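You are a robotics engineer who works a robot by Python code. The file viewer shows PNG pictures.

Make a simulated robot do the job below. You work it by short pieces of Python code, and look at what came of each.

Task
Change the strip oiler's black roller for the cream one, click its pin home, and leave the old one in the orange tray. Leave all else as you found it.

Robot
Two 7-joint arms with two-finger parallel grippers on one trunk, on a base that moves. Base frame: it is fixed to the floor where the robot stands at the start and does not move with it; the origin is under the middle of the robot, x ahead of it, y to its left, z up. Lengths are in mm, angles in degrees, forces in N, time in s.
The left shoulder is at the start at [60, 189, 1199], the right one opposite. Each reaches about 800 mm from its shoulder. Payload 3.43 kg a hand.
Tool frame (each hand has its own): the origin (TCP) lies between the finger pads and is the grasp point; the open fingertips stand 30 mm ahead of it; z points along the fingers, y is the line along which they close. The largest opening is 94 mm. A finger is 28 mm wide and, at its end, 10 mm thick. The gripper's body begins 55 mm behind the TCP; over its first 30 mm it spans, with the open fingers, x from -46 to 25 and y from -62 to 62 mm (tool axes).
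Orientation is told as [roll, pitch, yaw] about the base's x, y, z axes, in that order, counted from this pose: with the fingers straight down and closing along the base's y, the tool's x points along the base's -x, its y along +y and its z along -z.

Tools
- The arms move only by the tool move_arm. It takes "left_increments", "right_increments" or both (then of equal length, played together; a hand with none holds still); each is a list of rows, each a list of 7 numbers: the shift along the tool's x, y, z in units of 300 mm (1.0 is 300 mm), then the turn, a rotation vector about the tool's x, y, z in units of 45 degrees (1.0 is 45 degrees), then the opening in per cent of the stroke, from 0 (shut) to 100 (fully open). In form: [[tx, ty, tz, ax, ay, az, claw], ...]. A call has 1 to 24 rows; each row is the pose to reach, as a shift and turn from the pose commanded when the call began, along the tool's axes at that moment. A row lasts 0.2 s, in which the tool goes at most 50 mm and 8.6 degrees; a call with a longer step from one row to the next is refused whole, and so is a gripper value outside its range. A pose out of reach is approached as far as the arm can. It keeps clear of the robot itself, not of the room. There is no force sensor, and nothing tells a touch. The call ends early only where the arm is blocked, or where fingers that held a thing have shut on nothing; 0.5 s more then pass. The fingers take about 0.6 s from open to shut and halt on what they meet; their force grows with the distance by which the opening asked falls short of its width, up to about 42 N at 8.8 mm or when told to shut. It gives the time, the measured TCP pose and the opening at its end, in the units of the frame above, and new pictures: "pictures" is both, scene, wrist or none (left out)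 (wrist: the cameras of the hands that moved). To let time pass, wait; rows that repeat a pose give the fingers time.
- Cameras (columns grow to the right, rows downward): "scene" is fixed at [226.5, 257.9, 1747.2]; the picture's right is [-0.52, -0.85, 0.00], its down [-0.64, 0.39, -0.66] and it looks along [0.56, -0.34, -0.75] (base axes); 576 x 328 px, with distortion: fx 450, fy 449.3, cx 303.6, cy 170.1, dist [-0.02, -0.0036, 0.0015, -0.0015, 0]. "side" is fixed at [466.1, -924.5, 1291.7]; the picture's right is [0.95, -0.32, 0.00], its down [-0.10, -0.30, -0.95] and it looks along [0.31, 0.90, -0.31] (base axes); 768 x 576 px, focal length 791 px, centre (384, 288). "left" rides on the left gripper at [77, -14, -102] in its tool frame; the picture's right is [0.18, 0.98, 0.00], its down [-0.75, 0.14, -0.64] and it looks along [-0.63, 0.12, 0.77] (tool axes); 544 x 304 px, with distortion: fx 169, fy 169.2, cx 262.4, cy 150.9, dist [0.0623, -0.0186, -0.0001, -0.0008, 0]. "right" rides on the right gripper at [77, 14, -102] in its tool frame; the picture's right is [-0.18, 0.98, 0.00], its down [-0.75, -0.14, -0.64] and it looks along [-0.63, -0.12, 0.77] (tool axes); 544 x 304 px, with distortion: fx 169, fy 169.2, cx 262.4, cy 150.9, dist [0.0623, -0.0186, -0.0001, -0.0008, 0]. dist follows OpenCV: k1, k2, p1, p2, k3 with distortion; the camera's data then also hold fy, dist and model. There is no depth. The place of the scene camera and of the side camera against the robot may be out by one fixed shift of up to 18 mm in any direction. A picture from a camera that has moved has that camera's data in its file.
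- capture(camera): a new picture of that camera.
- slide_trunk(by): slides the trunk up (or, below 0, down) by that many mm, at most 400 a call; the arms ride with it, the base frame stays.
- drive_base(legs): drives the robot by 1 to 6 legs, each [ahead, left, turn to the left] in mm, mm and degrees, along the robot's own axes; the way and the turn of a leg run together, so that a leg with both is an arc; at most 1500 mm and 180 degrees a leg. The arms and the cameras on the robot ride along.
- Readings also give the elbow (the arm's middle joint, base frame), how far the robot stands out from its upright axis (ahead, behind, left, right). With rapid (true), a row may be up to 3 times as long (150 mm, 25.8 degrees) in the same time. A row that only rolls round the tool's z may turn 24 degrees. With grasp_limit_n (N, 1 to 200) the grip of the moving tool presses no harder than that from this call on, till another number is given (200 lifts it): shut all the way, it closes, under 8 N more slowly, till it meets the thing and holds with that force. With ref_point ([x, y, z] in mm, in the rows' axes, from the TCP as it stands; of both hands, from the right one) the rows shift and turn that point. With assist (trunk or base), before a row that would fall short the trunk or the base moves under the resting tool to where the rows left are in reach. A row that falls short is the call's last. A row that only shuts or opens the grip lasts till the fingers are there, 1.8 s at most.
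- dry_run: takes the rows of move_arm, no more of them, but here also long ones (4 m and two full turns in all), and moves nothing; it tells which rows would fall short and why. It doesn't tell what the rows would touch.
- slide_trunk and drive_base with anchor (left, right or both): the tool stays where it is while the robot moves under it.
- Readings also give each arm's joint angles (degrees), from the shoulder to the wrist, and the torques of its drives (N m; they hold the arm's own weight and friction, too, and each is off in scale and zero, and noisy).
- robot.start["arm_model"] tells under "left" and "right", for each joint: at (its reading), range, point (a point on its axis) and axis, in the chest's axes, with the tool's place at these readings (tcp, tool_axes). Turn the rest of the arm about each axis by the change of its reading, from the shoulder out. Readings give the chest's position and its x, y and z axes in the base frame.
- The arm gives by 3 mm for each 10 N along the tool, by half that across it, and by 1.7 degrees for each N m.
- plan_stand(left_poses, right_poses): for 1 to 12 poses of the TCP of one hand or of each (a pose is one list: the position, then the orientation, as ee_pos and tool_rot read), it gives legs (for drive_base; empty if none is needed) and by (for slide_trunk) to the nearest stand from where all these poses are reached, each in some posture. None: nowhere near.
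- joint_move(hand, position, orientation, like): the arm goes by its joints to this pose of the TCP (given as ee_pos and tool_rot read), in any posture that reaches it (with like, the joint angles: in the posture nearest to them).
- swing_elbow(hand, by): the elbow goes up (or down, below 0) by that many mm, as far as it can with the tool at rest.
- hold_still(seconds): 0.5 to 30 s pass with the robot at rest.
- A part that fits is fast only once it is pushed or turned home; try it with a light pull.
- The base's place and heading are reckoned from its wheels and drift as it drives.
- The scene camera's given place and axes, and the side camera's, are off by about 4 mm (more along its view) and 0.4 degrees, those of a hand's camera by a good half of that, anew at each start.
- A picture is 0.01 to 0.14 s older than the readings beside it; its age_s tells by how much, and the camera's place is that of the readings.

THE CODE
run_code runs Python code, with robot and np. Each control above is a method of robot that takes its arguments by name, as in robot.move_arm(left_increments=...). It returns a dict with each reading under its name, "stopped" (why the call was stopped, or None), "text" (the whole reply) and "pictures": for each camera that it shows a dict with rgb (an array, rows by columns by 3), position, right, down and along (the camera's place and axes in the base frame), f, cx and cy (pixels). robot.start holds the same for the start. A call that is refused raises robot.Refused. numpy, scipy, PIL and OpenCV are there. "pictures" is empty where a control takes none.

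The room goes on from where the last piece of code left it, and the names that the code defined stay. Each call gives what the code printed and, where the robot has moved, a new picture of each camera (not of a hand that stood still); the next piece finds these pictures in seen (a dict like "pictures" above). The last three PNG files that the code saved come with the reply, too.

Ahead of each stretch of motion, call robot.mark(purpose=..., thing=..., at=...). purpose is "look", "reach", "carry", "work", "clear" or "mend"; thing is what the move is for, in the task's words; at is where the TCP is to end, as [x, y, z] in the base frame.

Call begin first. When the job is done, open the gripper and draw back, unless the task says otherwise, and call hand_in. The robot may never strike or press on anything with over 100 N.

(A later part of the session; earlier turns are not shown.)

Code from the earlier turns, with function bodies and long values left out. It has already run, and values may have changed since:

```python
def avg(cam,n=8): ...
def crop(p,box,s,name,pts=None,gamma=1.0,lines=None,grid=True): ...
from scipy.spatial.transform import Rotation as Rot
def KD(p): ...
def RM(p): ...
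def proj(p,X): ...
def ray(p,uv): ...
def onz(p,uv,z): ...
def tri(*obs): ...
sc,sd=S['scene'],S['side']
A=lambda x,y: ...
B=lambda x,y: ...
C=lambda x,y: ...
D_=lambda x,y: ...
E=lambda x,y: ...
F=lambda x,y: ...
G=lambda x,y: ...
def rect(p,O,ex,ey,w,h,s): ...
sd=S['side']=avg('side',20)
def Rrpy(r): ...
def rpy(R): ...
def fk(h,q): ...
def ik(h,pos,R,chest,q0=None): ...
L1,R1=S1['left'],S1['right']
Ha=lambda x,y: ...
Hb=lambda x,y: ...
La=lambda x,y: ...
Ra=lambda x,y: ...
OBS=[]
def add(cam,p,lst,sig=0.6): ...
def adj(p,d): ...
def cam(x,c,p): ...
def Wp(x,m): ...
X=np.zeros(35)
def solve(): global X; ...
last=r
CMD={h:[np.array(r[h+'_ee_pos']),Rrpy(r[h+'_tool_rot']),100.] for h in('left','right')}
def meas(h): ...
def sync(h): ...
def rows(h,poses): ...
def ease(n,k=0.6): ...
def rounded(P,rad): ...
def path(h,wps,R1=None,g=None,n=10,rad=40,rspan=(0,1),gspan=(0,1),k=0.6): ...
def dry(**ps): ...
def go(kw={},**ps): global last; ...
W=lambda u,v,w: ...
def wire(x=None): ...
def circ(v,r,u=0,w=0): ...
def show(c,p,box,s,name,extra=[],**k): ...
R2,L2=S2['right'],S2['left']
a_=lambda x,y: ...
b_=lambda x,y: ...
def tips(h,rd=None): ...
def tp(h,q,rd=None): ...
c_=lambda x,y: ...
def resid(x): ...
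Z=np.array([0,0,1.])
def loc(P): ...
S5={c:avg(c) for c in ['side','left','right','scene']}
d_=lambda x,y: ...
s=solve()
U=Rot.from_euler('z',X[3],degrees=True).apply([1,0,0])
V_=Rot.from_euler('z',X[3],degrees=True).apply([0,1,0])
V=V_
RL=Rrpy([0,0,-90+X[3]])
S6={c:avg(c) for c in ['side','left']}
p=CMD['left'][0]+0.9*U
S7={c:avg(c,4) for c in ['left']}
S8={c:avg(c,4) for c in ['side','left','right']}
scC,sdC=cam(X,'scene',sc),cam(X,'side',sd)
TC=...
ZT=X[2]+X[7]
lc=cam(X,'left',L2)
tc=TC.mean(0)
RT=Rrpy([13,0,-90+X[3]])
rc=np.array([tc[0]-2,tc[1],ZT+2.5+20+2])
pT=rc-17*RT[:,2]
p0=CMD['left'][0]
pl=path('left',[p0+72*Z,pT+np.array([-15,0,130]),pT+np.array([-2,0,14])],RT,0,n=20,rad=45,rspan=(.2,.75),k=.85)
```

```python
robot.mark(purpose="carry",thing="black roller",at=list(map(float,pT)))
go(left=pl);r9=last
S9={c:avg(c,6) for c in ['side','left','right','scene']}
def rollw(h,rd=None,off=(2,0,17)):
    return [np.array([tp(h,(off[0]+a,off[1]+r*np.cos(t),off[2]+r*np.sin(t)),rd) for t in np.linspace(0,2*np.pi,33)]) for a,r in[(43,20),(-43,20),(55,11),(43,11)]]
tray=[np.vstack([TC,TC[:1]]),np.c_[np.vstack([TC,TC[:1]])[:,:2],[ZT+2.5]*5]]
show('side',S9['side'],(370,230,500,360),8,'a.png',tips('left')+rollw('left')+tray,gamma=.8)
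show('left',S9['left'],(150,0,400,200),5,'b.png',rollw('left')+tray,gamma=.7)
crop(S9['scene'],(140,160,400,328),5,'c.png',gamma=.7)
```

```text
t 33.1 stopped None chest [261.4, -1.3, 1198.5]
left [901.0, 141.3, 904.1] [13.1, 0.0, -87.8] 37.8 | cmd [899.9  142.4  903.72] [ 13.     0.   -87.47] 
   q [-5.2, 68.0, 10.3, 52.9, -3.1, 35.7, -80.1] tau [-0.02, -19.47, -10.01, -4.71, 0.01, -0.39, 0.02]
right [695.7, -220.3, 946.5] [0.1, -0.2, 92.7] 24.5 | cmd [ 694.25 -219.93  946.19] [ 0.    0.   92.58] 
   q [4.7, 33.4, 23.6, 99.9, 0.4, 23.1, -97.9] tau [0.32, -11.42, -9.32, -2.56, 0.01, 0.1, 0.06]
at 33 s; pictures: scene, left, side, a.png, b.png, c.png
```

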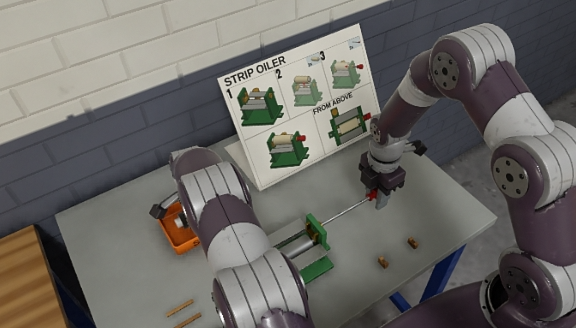

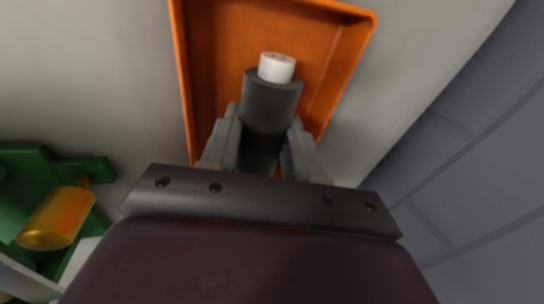

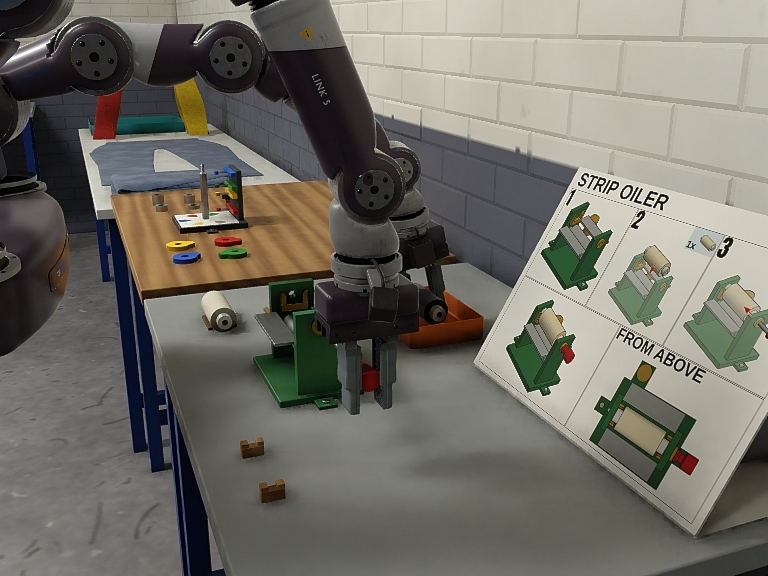

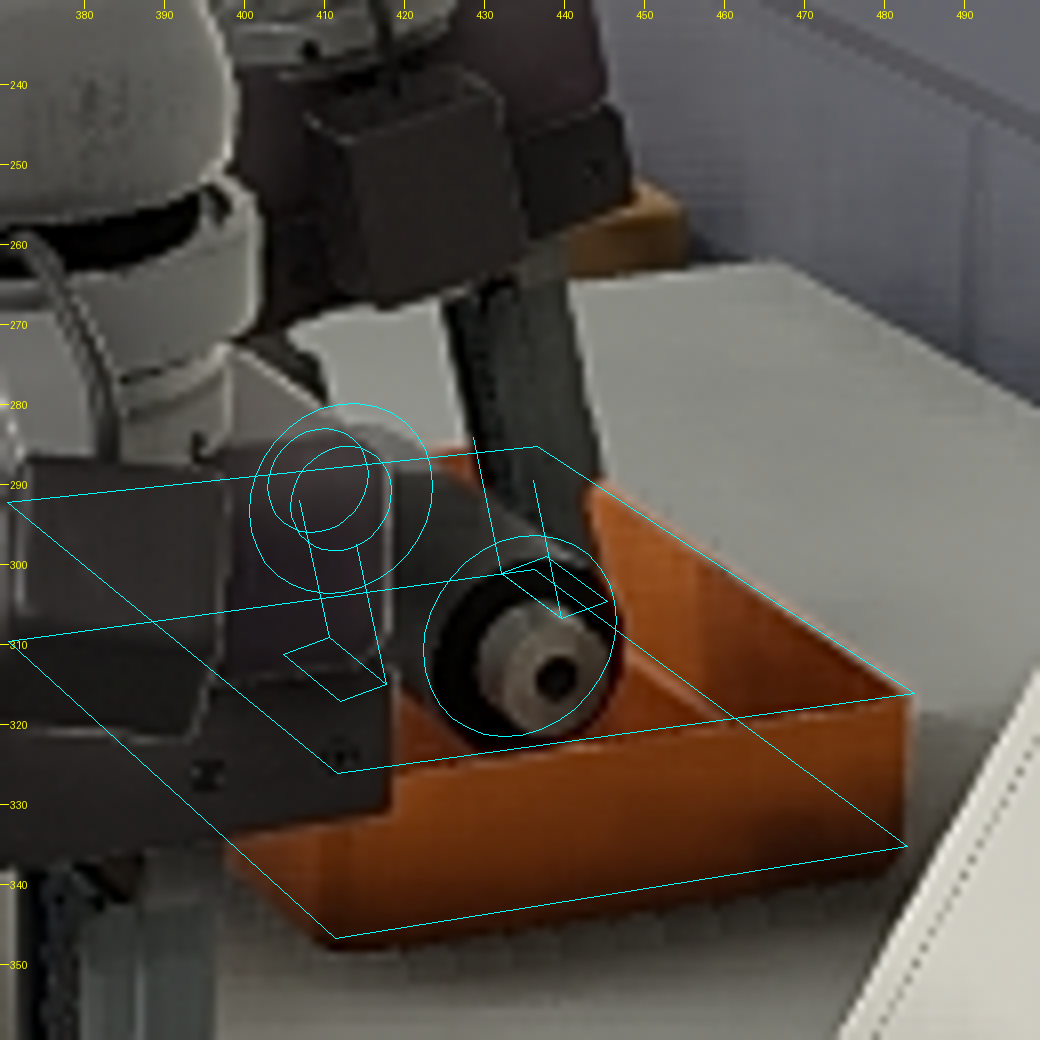

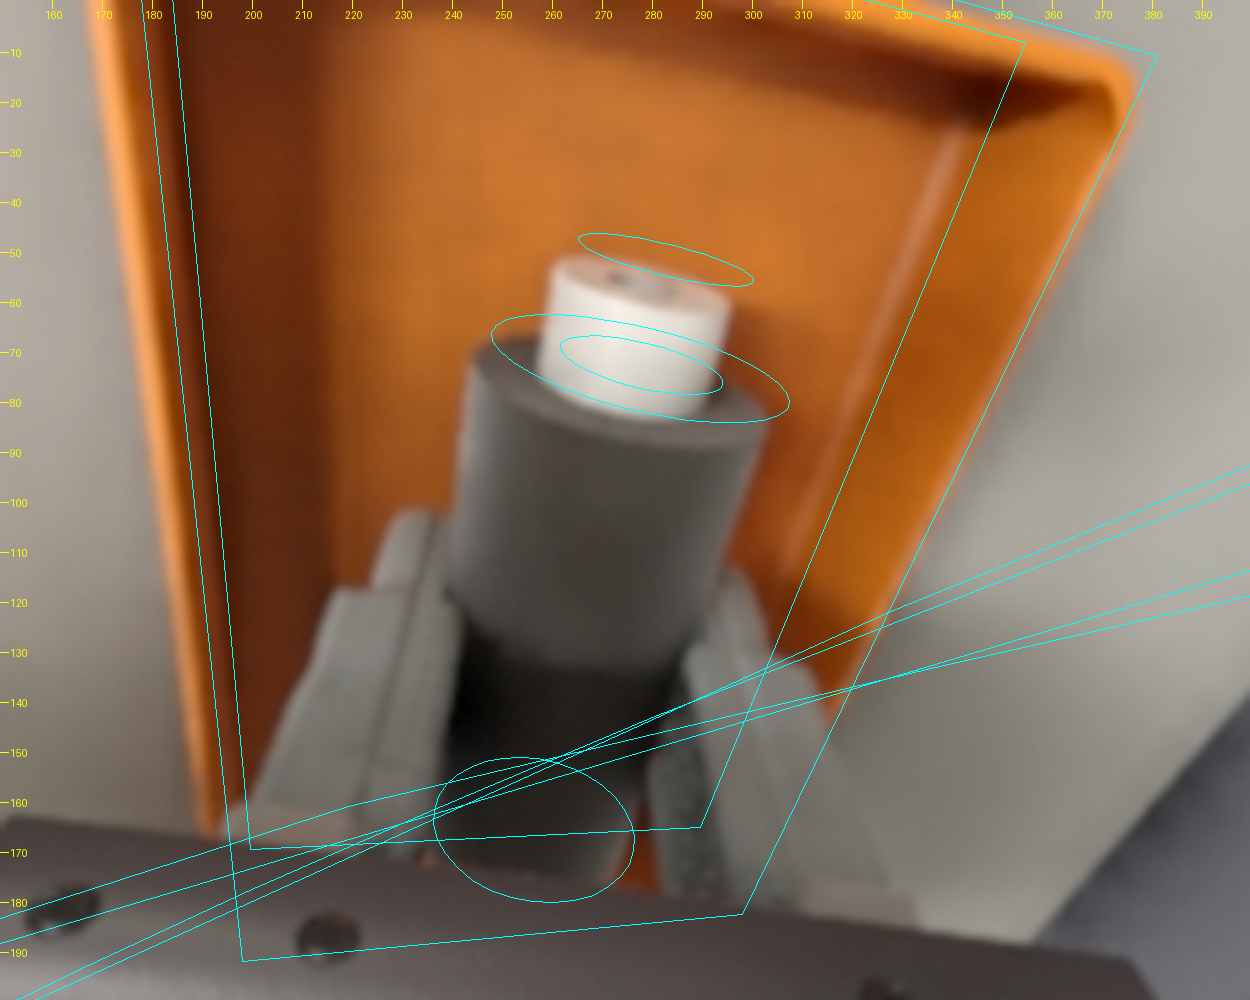

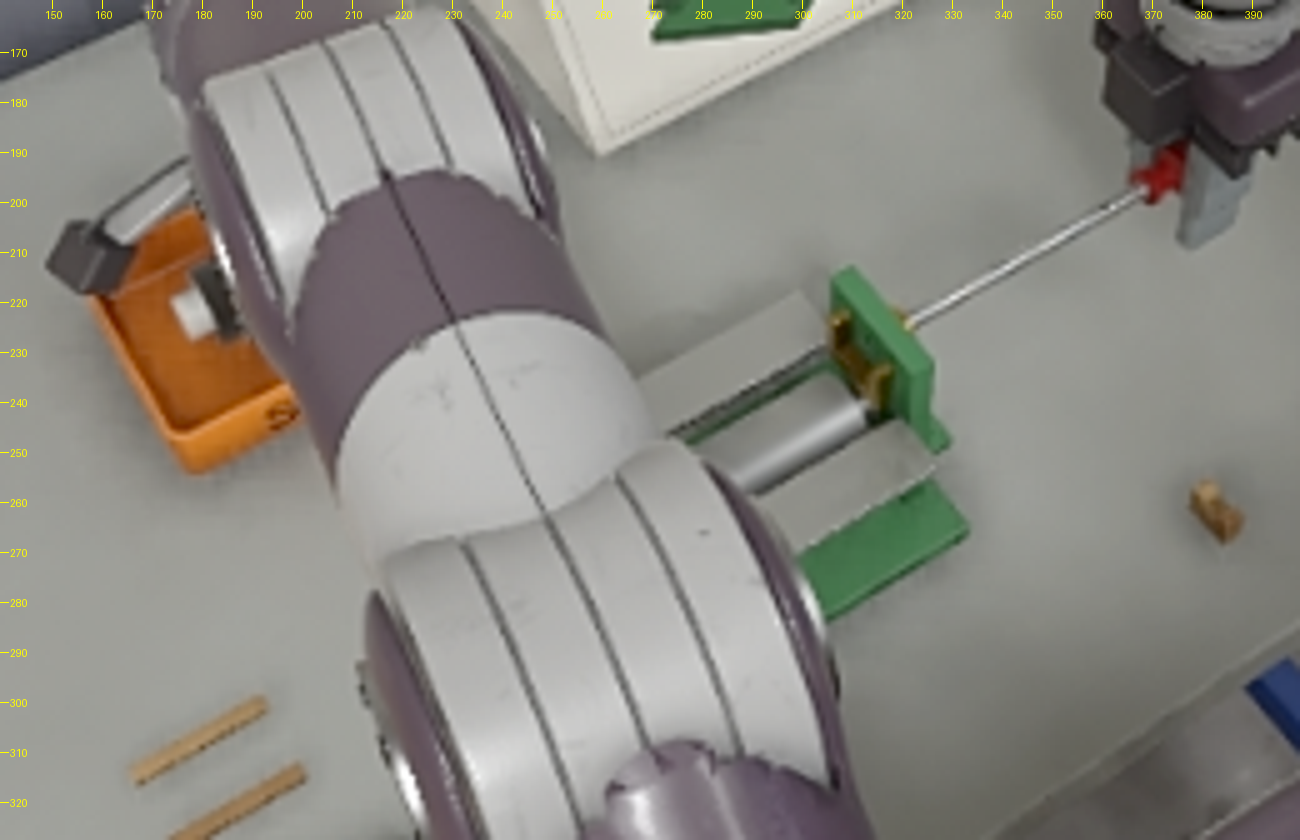

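```python
l1,r1=cam(X,'left',L1),cam(X,'right',R1)
e1,res=tri((sdC,D_(420,510)),(r1,Hb(897,85)),(l1,Ha(812,141)));print(e1,res)
e2=onz(l1,Ha(969,160),e1[2]);print(e2,np.linalg.norm(e2-e1),np.degrees(np.arctan2(-(e2-e1)[0],(e2-e1)[1])))
def rollm(c,yaw):
    R=Rot.from_euler('z',yaw,degrees=True)
    return [np.array([c+R.apply([r*np.cos(t),a,r*np.sin(t)]) for t in np.linspace(0,2*np.pi,33)]) for a,r in[(43,20),(-43,20),(55,11),(-55,11)]]
CR=e1+55*V;print(CR)
show('left',L1,(250,20,340,80),10,'a.png',rollm(CR,X[3]))
show('right',R1,(420,0,530,55),9,'b.png',rollm(CR,X[3]))
show('side',S9['side'],(190,270,320,345),9,'c.png',rollm(CR,X[3]),gamma=.7)
```

```text
[606.2  205.31 866.  ] [array([ 0.3, -0.2]), array([-0.3,  0.4]), array([ 0.3, -0.7])]
[599.21 313.98 866.  ] 108.8941160248672 3.6785512115060337
[603.78 260.26 866.  ]
at 33 s; pictures: a.png, b.png, c.png
```

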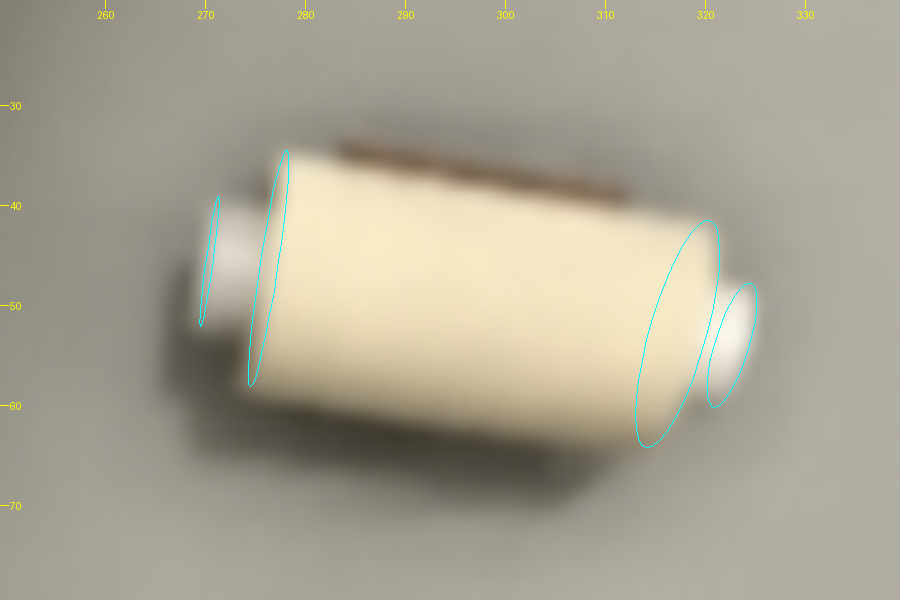

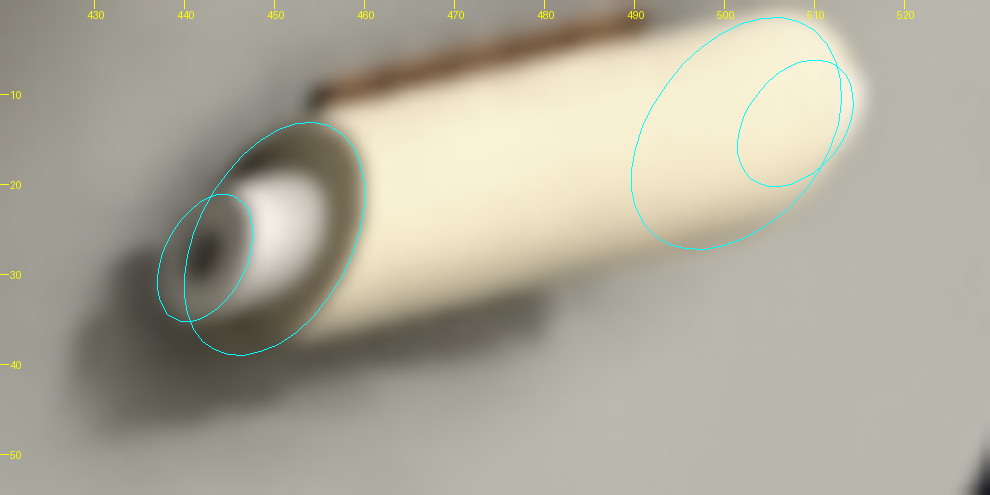

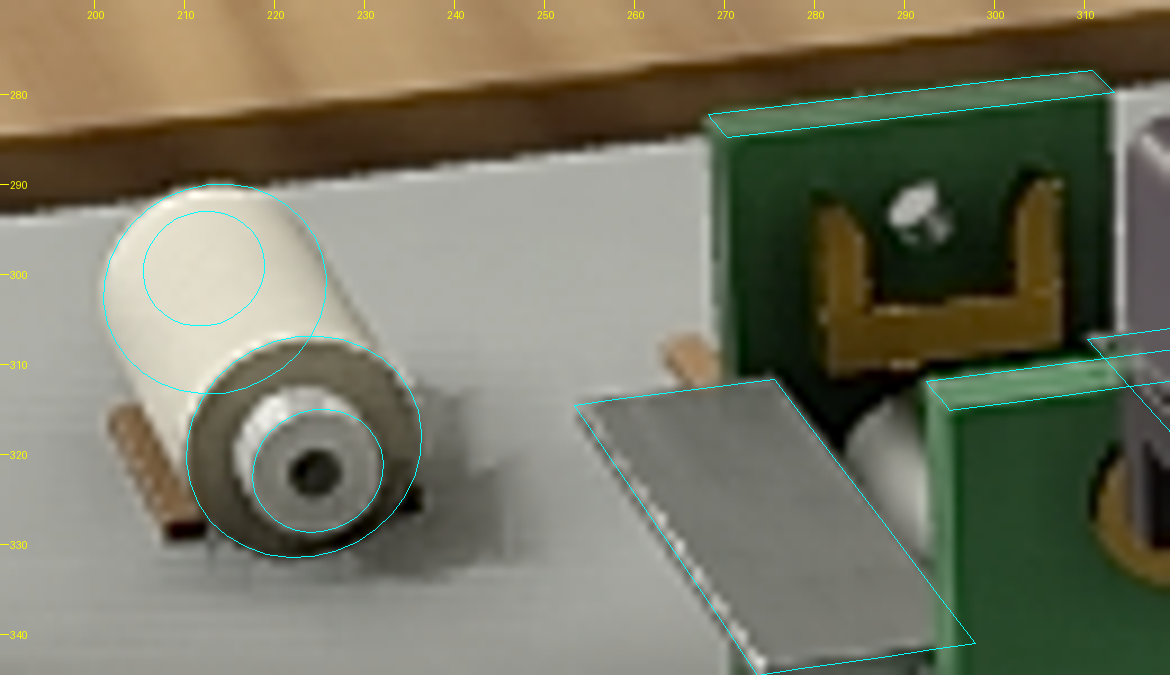

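```python
pT2=pT+np.array([0,0,0.3])
pl=path('left',[pT2],RT,0,n=3,k=.8)+[(pT2,RT,56)]
go(left=pl);r10=last
robot.mark(purpose="clear",thing="black roller",at=list(map(float,pT2-60*RT[:,2])))
CR=np.array([603.5,259.5,867.])
up=pT2-105*RT[:,2]
pl=path('left',[up,CR+[0,0,125],CR+[0,0,66]],RL,64,n=19,rad=50,rspan=(.2,.7),gspan=(.3,.8),k=.8)
for q in pl: print(q[0])
S10={c:avg(c,3) for c in ['left']}
crop(S10['left'],(150,0,400,200),4,'a.png',gamma=.7)
```

```text
t 36.5 stopped None chest [260.0, -0.2, 1197.6]
left [903.0, 140.4, 892.0] [13.6, -0.1, -87.5] 53.1 | cmd [901.9  142.4  890.02] [ 13.     0.   -87.47] 
   q [-5.0, 70.2, 10.0, 51.2, -2.8, 35.2, -80.5] tau [-0.42, -16.02, -8.39, -3.78, 0.0, -0.12, 0.05]
right [695.3, -220.4, 946.6] [0.0, -0.1, 92.7] 24.5 | cmd [ 694.25 -219.93  946.19] [ 0.    0.   92.58] 
   q [4.6, 33.4, 23.6, 99.8, 0.3, 23.1, -97.8] tau [0.48, -11.09, -9.42, -2.72, 0.1, 0.15, 0.02]
[900.34 142.33 896.78]
[897.73 142.22 908.1 ]
[894.11 142.06 923.78]
[889.55 141.86 943.52]
[881.17 143.02 965.88]
[862.95 148.78 984.75]
[836.41 159.39 992.07]
[807.28 171.89 992.24]
[777.08 184.87 992.21]
[746.52 198.01 992.17]
[716.32 211.   992.13]
[687.19 223.52 992.1 ]
[659.81 235.29 992.07]
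[634.85 246.02 991.12]
[614.01 254.98 983.89]
[603.88 259.34 967.63]
[603.5  259.5  951.56]
[603.5  259.5  939.94]
[603.5 259.5 933. ]
at 37 s; pictures: scene, left, side, a.png
```

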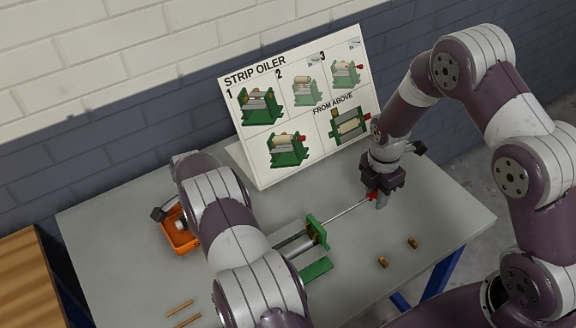

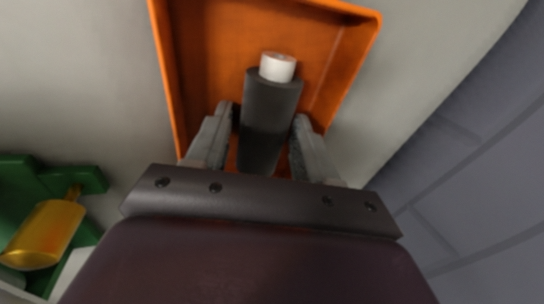

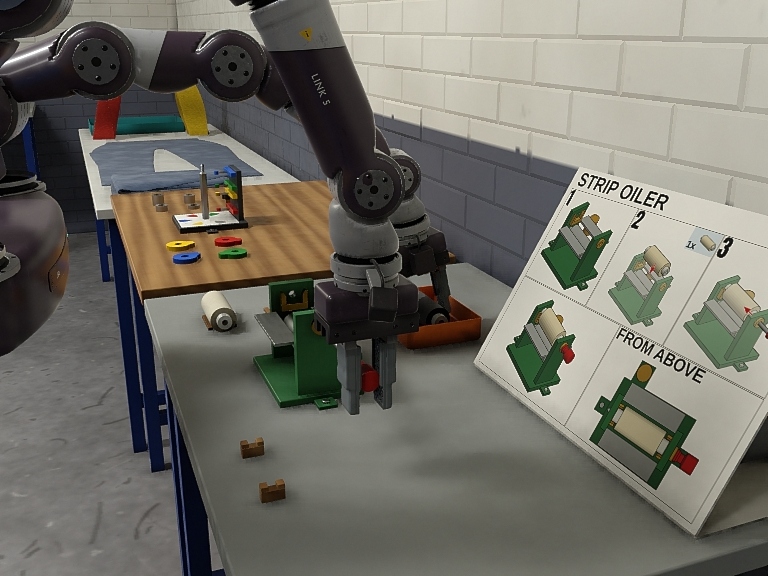

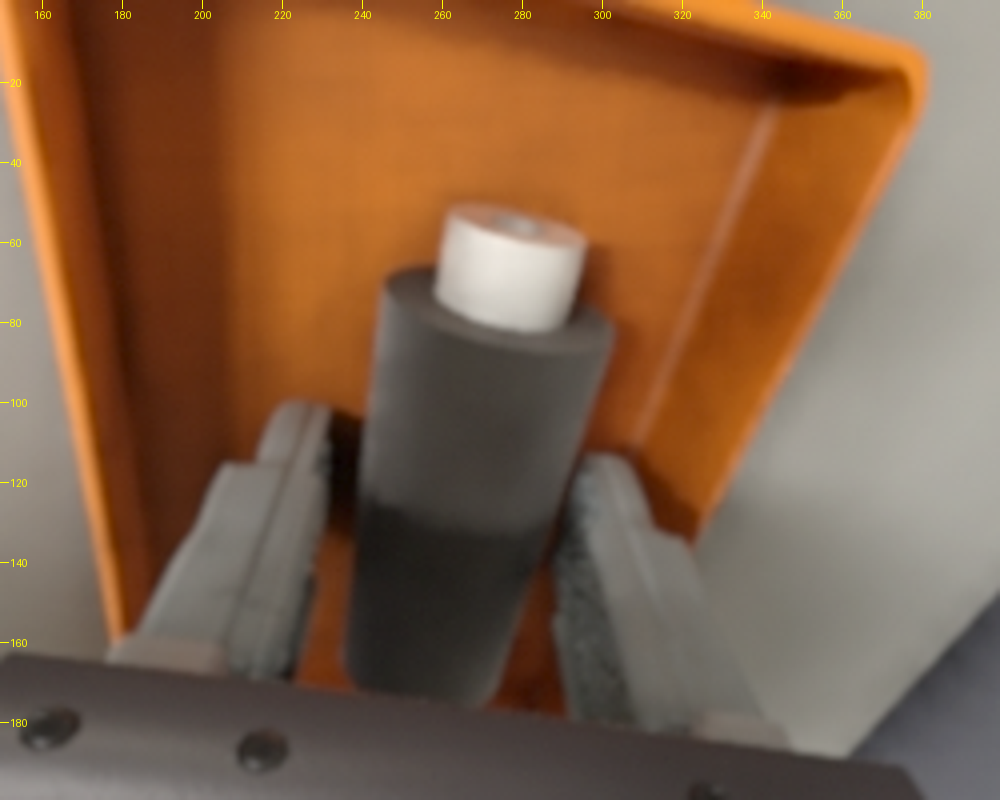

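```python
robot.mark(purpose="reach",thing="cream roller",at=list(map(float,CR+[0,0,18])))
go(left=pl);r11=last
S11={c:avg(c,6) for c in ['side','left','right','scene']}
show('left',S11['left'],(180,10,350,180),7,'a.png',rollm(CR,X[3]))
show('side',S11['side'],(170,230,280,345),9,'b.png',rollm(CR,X[3])+tips('left'),gamma=.8)
```

```text
t 40.7 stopped None chest [259.3, -0.3, 1200.9]
left [604.5, 257.6, 932.2] [0.3, 0.0, -87.7] 59.1 | cmd [603.5 259.5 933. ] [  0.     0.   -87.47] 
   q [13.9, 23.4, 35.1, 112.7, 0.9, 8.6, -102.4] tau [0.29, -11.38, -6.57, -1.62, 0.0, -0.15, -0.01]
right [695.4, -219.0, 946.7] [0.1, -0.1, 92.7] 24.6 | cmd [ 694.25 -219.93  946.19] [ 0.    0.   92.58] 
   q [4.7, 32.7, 25.7, 98.2, 0.3, 23.4, -97.8] tau [0.34, -11.39, -9.43, -2.56, 0.1, 0.13, -0.02]
at 41 s; pictures: scene, left, side, a.png, b.png
```

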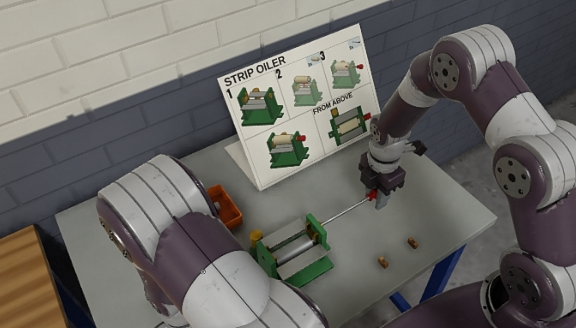

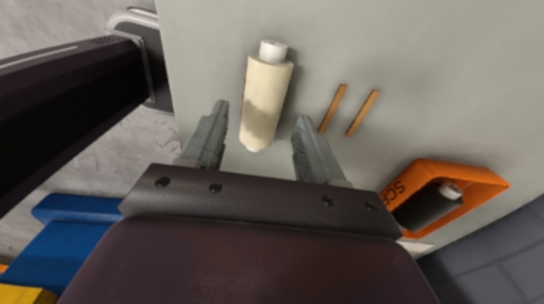

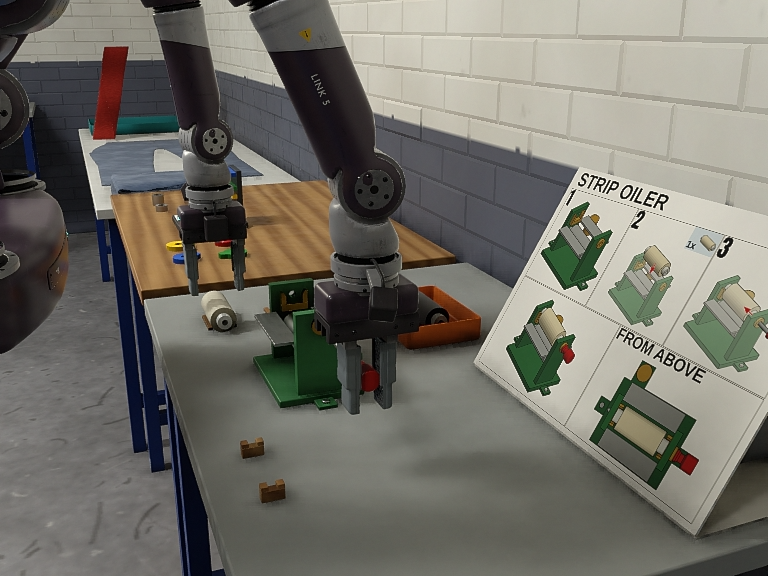

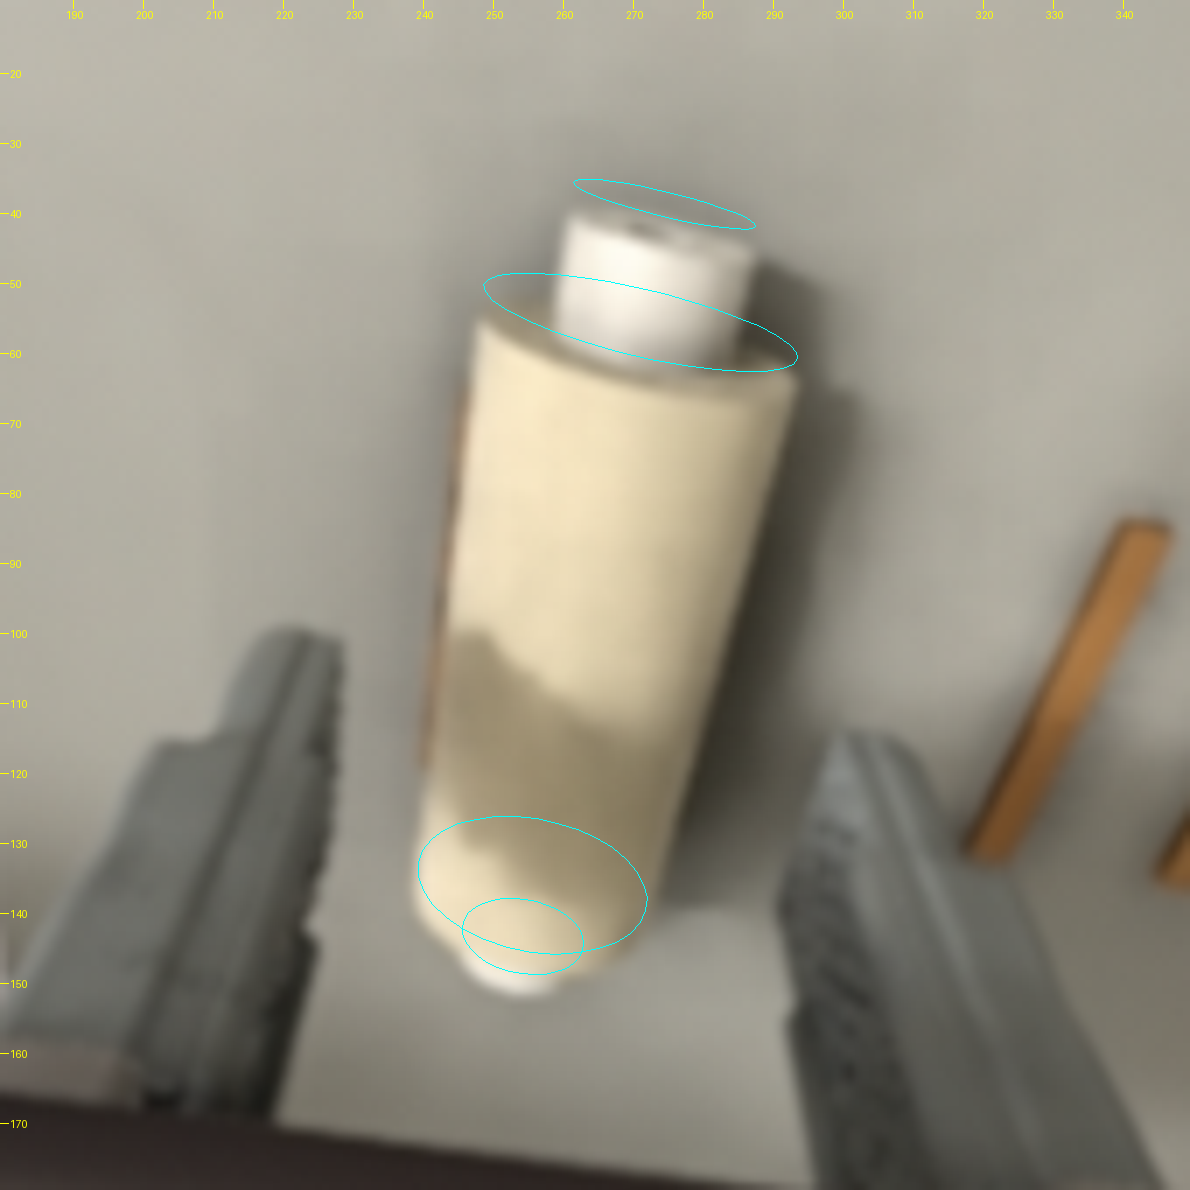

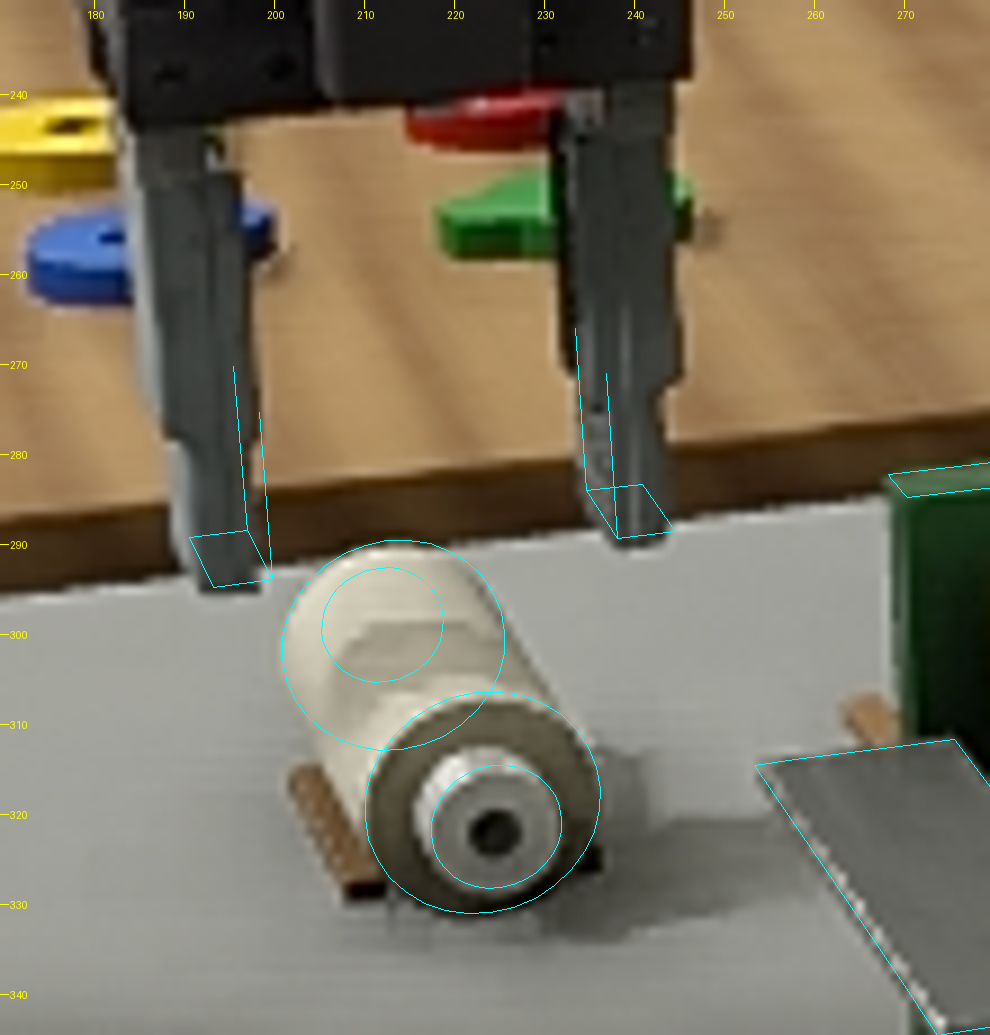

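```python
p=CMD['left'][0]-47.5*Z-0.8*V-0.3*U
pl=path('left',[p],RL,56,n=5,k=.8)
go(left=pl);r12=last
S12={c:avg(c,4) for c in ['side','left']}
go(kw=dict(grasp_limit_n=30),left=[(p,RL,0)]);r13=last
S13={c:avg(c,6) for c in ['side','left']}
crop(S12['left'],(170,0,370,200),5,'a.png',gamma=1)
crop(S13['left'],(170,0,370,200),5,'b.png',gamma=1)
show('side',S13['side'],(170,250,280,345),9,'c.png',tips('left'),gamma=.8)
```

```text
t 44.5 stopped None chest [259.3, -0.4, 1200.9]
left [605.2, 257.8, 885.3] [-0.1, -0.1, -87.7] 51.6 | cmd [603.24 258.69 885.5 ] [  0.     0.   -87.47] 
   q [13.7, 31.4, 38.2, 107.1, 1.9, 3.3, -103.2] tau [0.04, -12.39, -6.31, -1.05, 0.09, -0.17, -0.04]
right [695.3, -219.1, 946.7] [0.1, -0.1, 92.7] 24.6 | cmd [ 694.25 -219.93  946.19] [ 0.    0.   92.58] 
   q [4.7, 32.7, 25.7, 98.2, 0.4, 23.4, -97.8] tau [0.5, -11.53, -9.4, -2.56, 0.1, 0.08, 0.0]
t 45.9 stopped None chest [259.1, 0.1, 1200.9]
left [605.2, 256.9, 884.2] [0.1, -0.3, -87.5] 43.9 | cmd [603.24 258.69 885.5 ] [  0.     0.   -87.47] 
   q [13.8, 30.9, 39.1, 106.6, 4.9, 3.2, -106.1] tau [-1.95, -12.21, -7.02, -1.56, -0.4, -0.29, 0.06]
right [695.3, -218.7, 946.8] [0.1, -0.1, 92.7] 24.6 | cmd [ 694.25 -219.93  946.19] [ 0.    0.   92.58] 
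   q [4.6, 32.7, 25.7, 98.2, 0.3, 23.4, -97.8] tau [0.48, -11.67, -9.28, -2.47, 0.13, 0.12, 0.0]
at 46 s; pictures: scene, left, side, a.png, b.png, c.png
```

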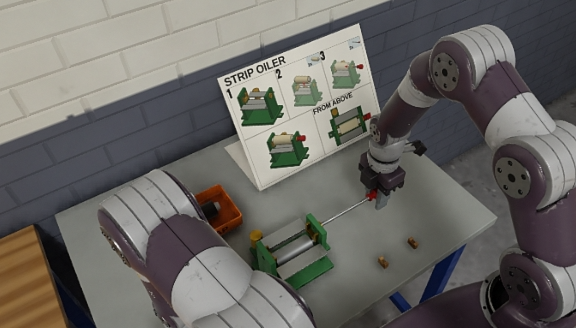

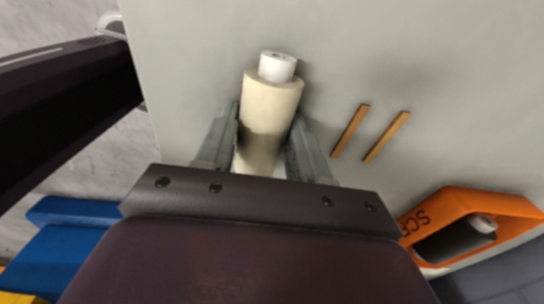

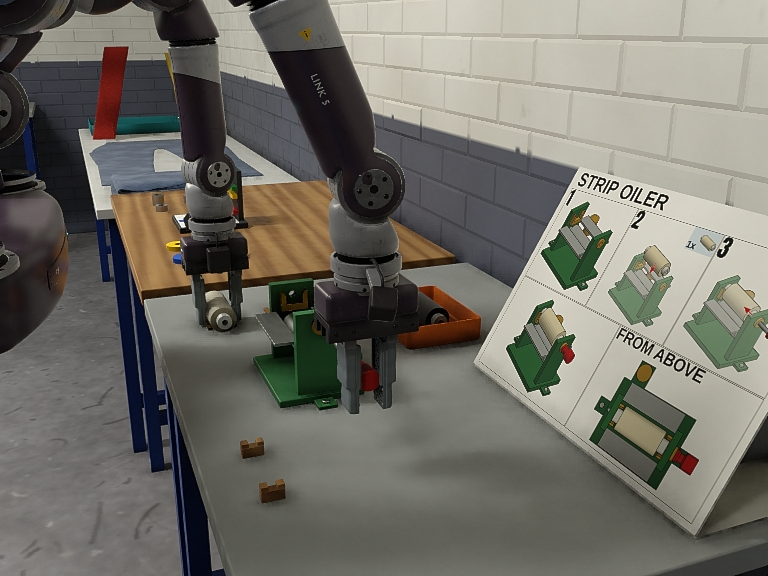

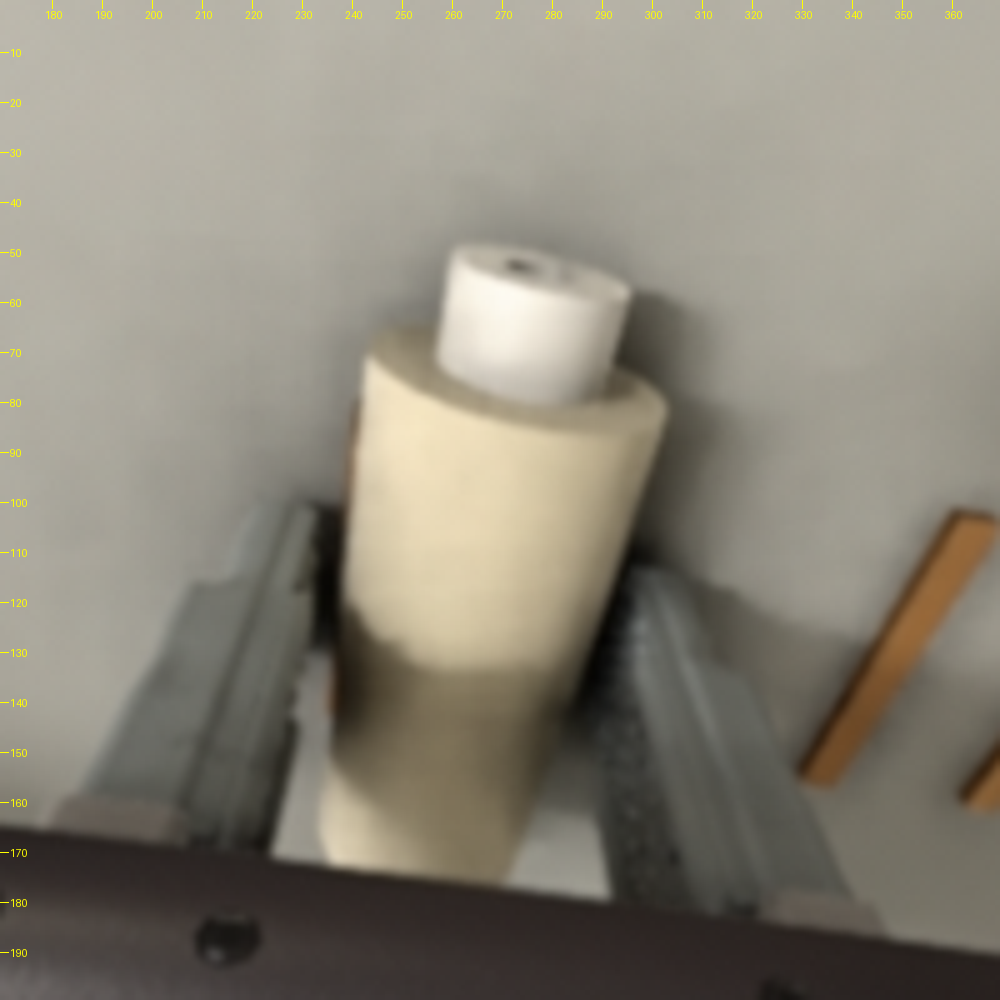

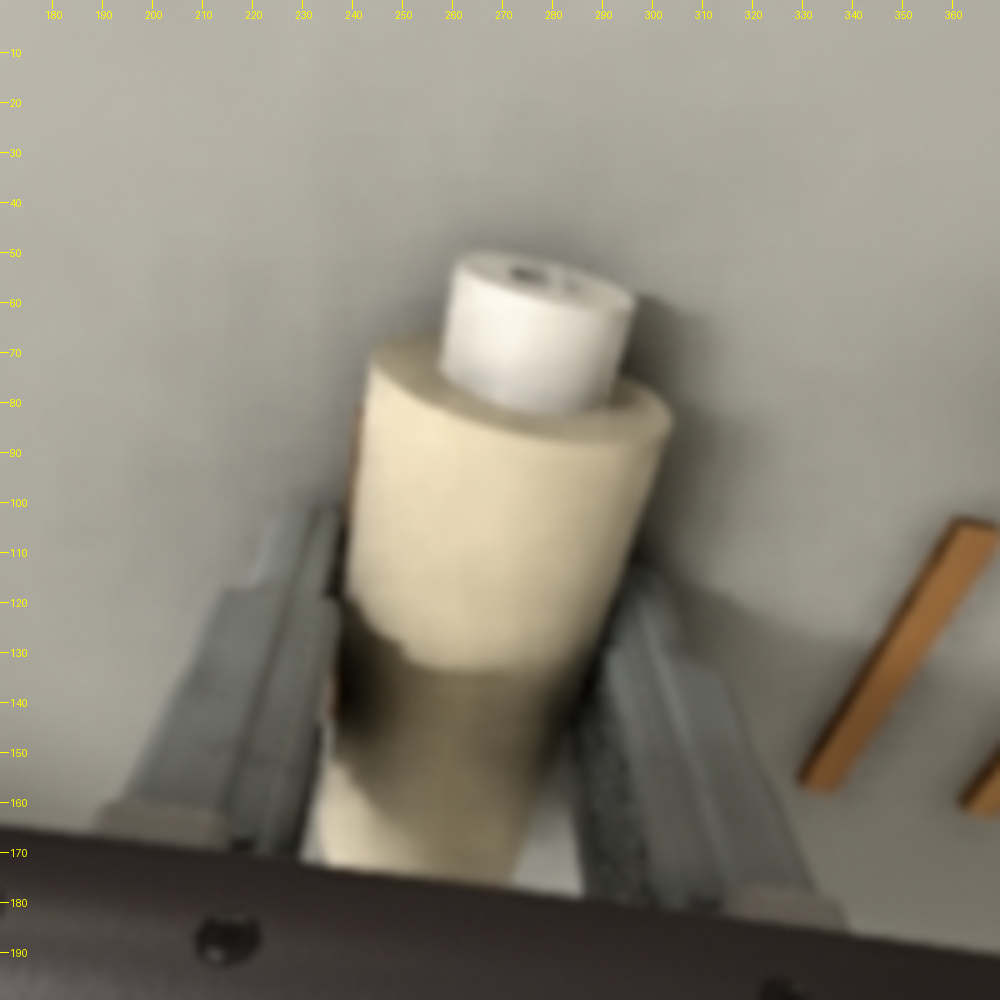

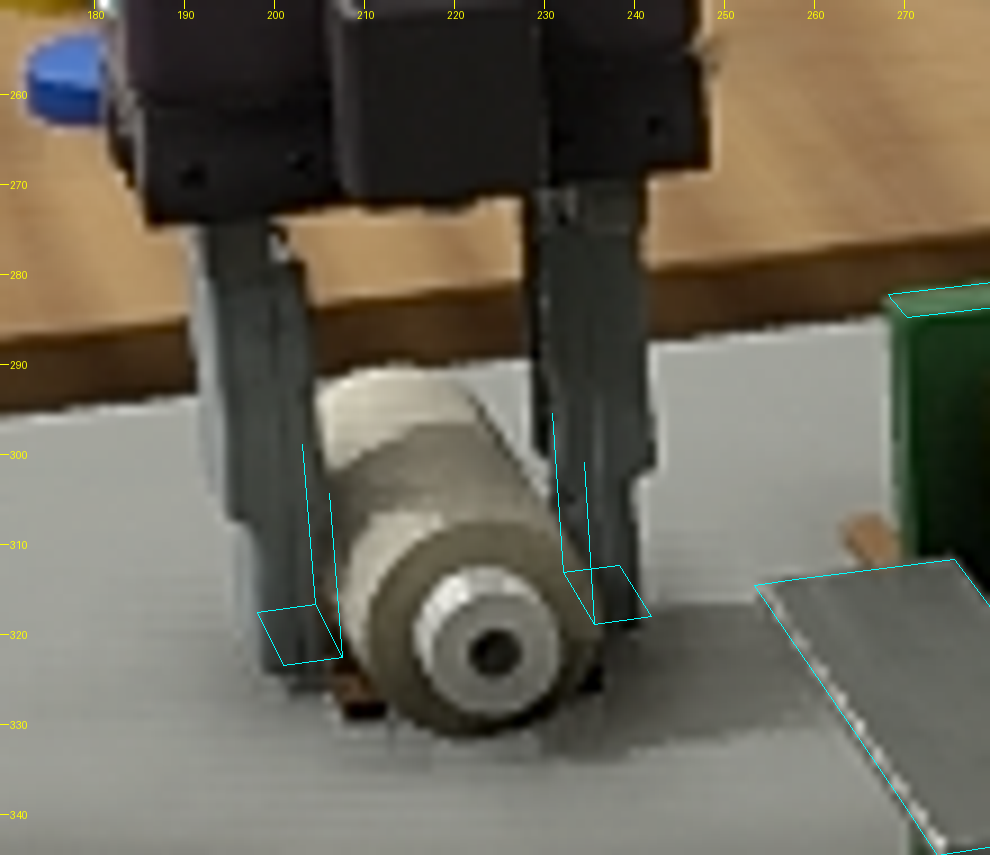

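```python
p=CMD['left'][0]+4*Z
robot.mark(purpose="mend",thing="cream roller",at=list(map(float,p)))
go(left=[(CMD['left'][0],RL,54),(p,RL,54)]);
go(kw=dict(grasp_limit_n=30),left=[(p,RL,0)]);r14=last
S14={c:avg(c,6) for c in ['side','left']}
crop(S14['left'],(170,0,370,200),5,'b.png',gamma=1)
show('side',S14['side'],(170,250,280,345),9,'c.png',tips('left'),gamma=.8)
```

```text
t 47.1 stopped None chest [259.3, -0.4, 1200.9]
left [605.7, 257.0, 888.6] [0.3, 0.1, -87.6] 51.0 | cmd [603.24 258.69 889.5 ] [  0.     0.   -87.47] 
   q [13.6, 30.8, 37.7, 108.1, -0.8, 3.0, -100.1] tau [0.1, -11.35, -6.65, -1.37, -0.03, -0.02, 0.05]
right [695.3, -219.2, 946.7] [0.1, -0.1, 92.7] 24.6 | cmd [ 694.25 -219.93  946.19] [ 0.    0.   92.58] 
   q [4.7, 32.7, 25.7, 98.2, 0.3, 23.4, -97.8] tau [0.24, -11.53, -9.26, -2.44, 0.14, 0.03, -0.02]
t 48.0 stopped None chest [259.3, -0.3, 1200.9]
left [605.2, 255.6, 889.9] [0.1, 0.2, -87.5] 38.2 | cmd [603.24 258.69 889.5 ] [  0.     0.   -87.47] 
   q [13.5, 30.9, 37.6, 107.9, -1.3, 3.4, -99.6] tau [-0.2, -11.45, -6.74, -1.62, 0.09, -0.09, -0.02]
right [695.4, -219.0, 946.6] [0.1, -0.1, 92.7] 24.6 | cmd [ 694.25 -219.93  946.19] [ 0.    0.   92.58] 
   q [4.7, 32.7, 25.7, 98.2, 0.4, 23.4, -97.8] tau [0.4, -11.62, -9.39, -2.52, 0.12, 0.1, 0.0]
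at 48 s; pictures: scene, left, side, b.png, c.png
```

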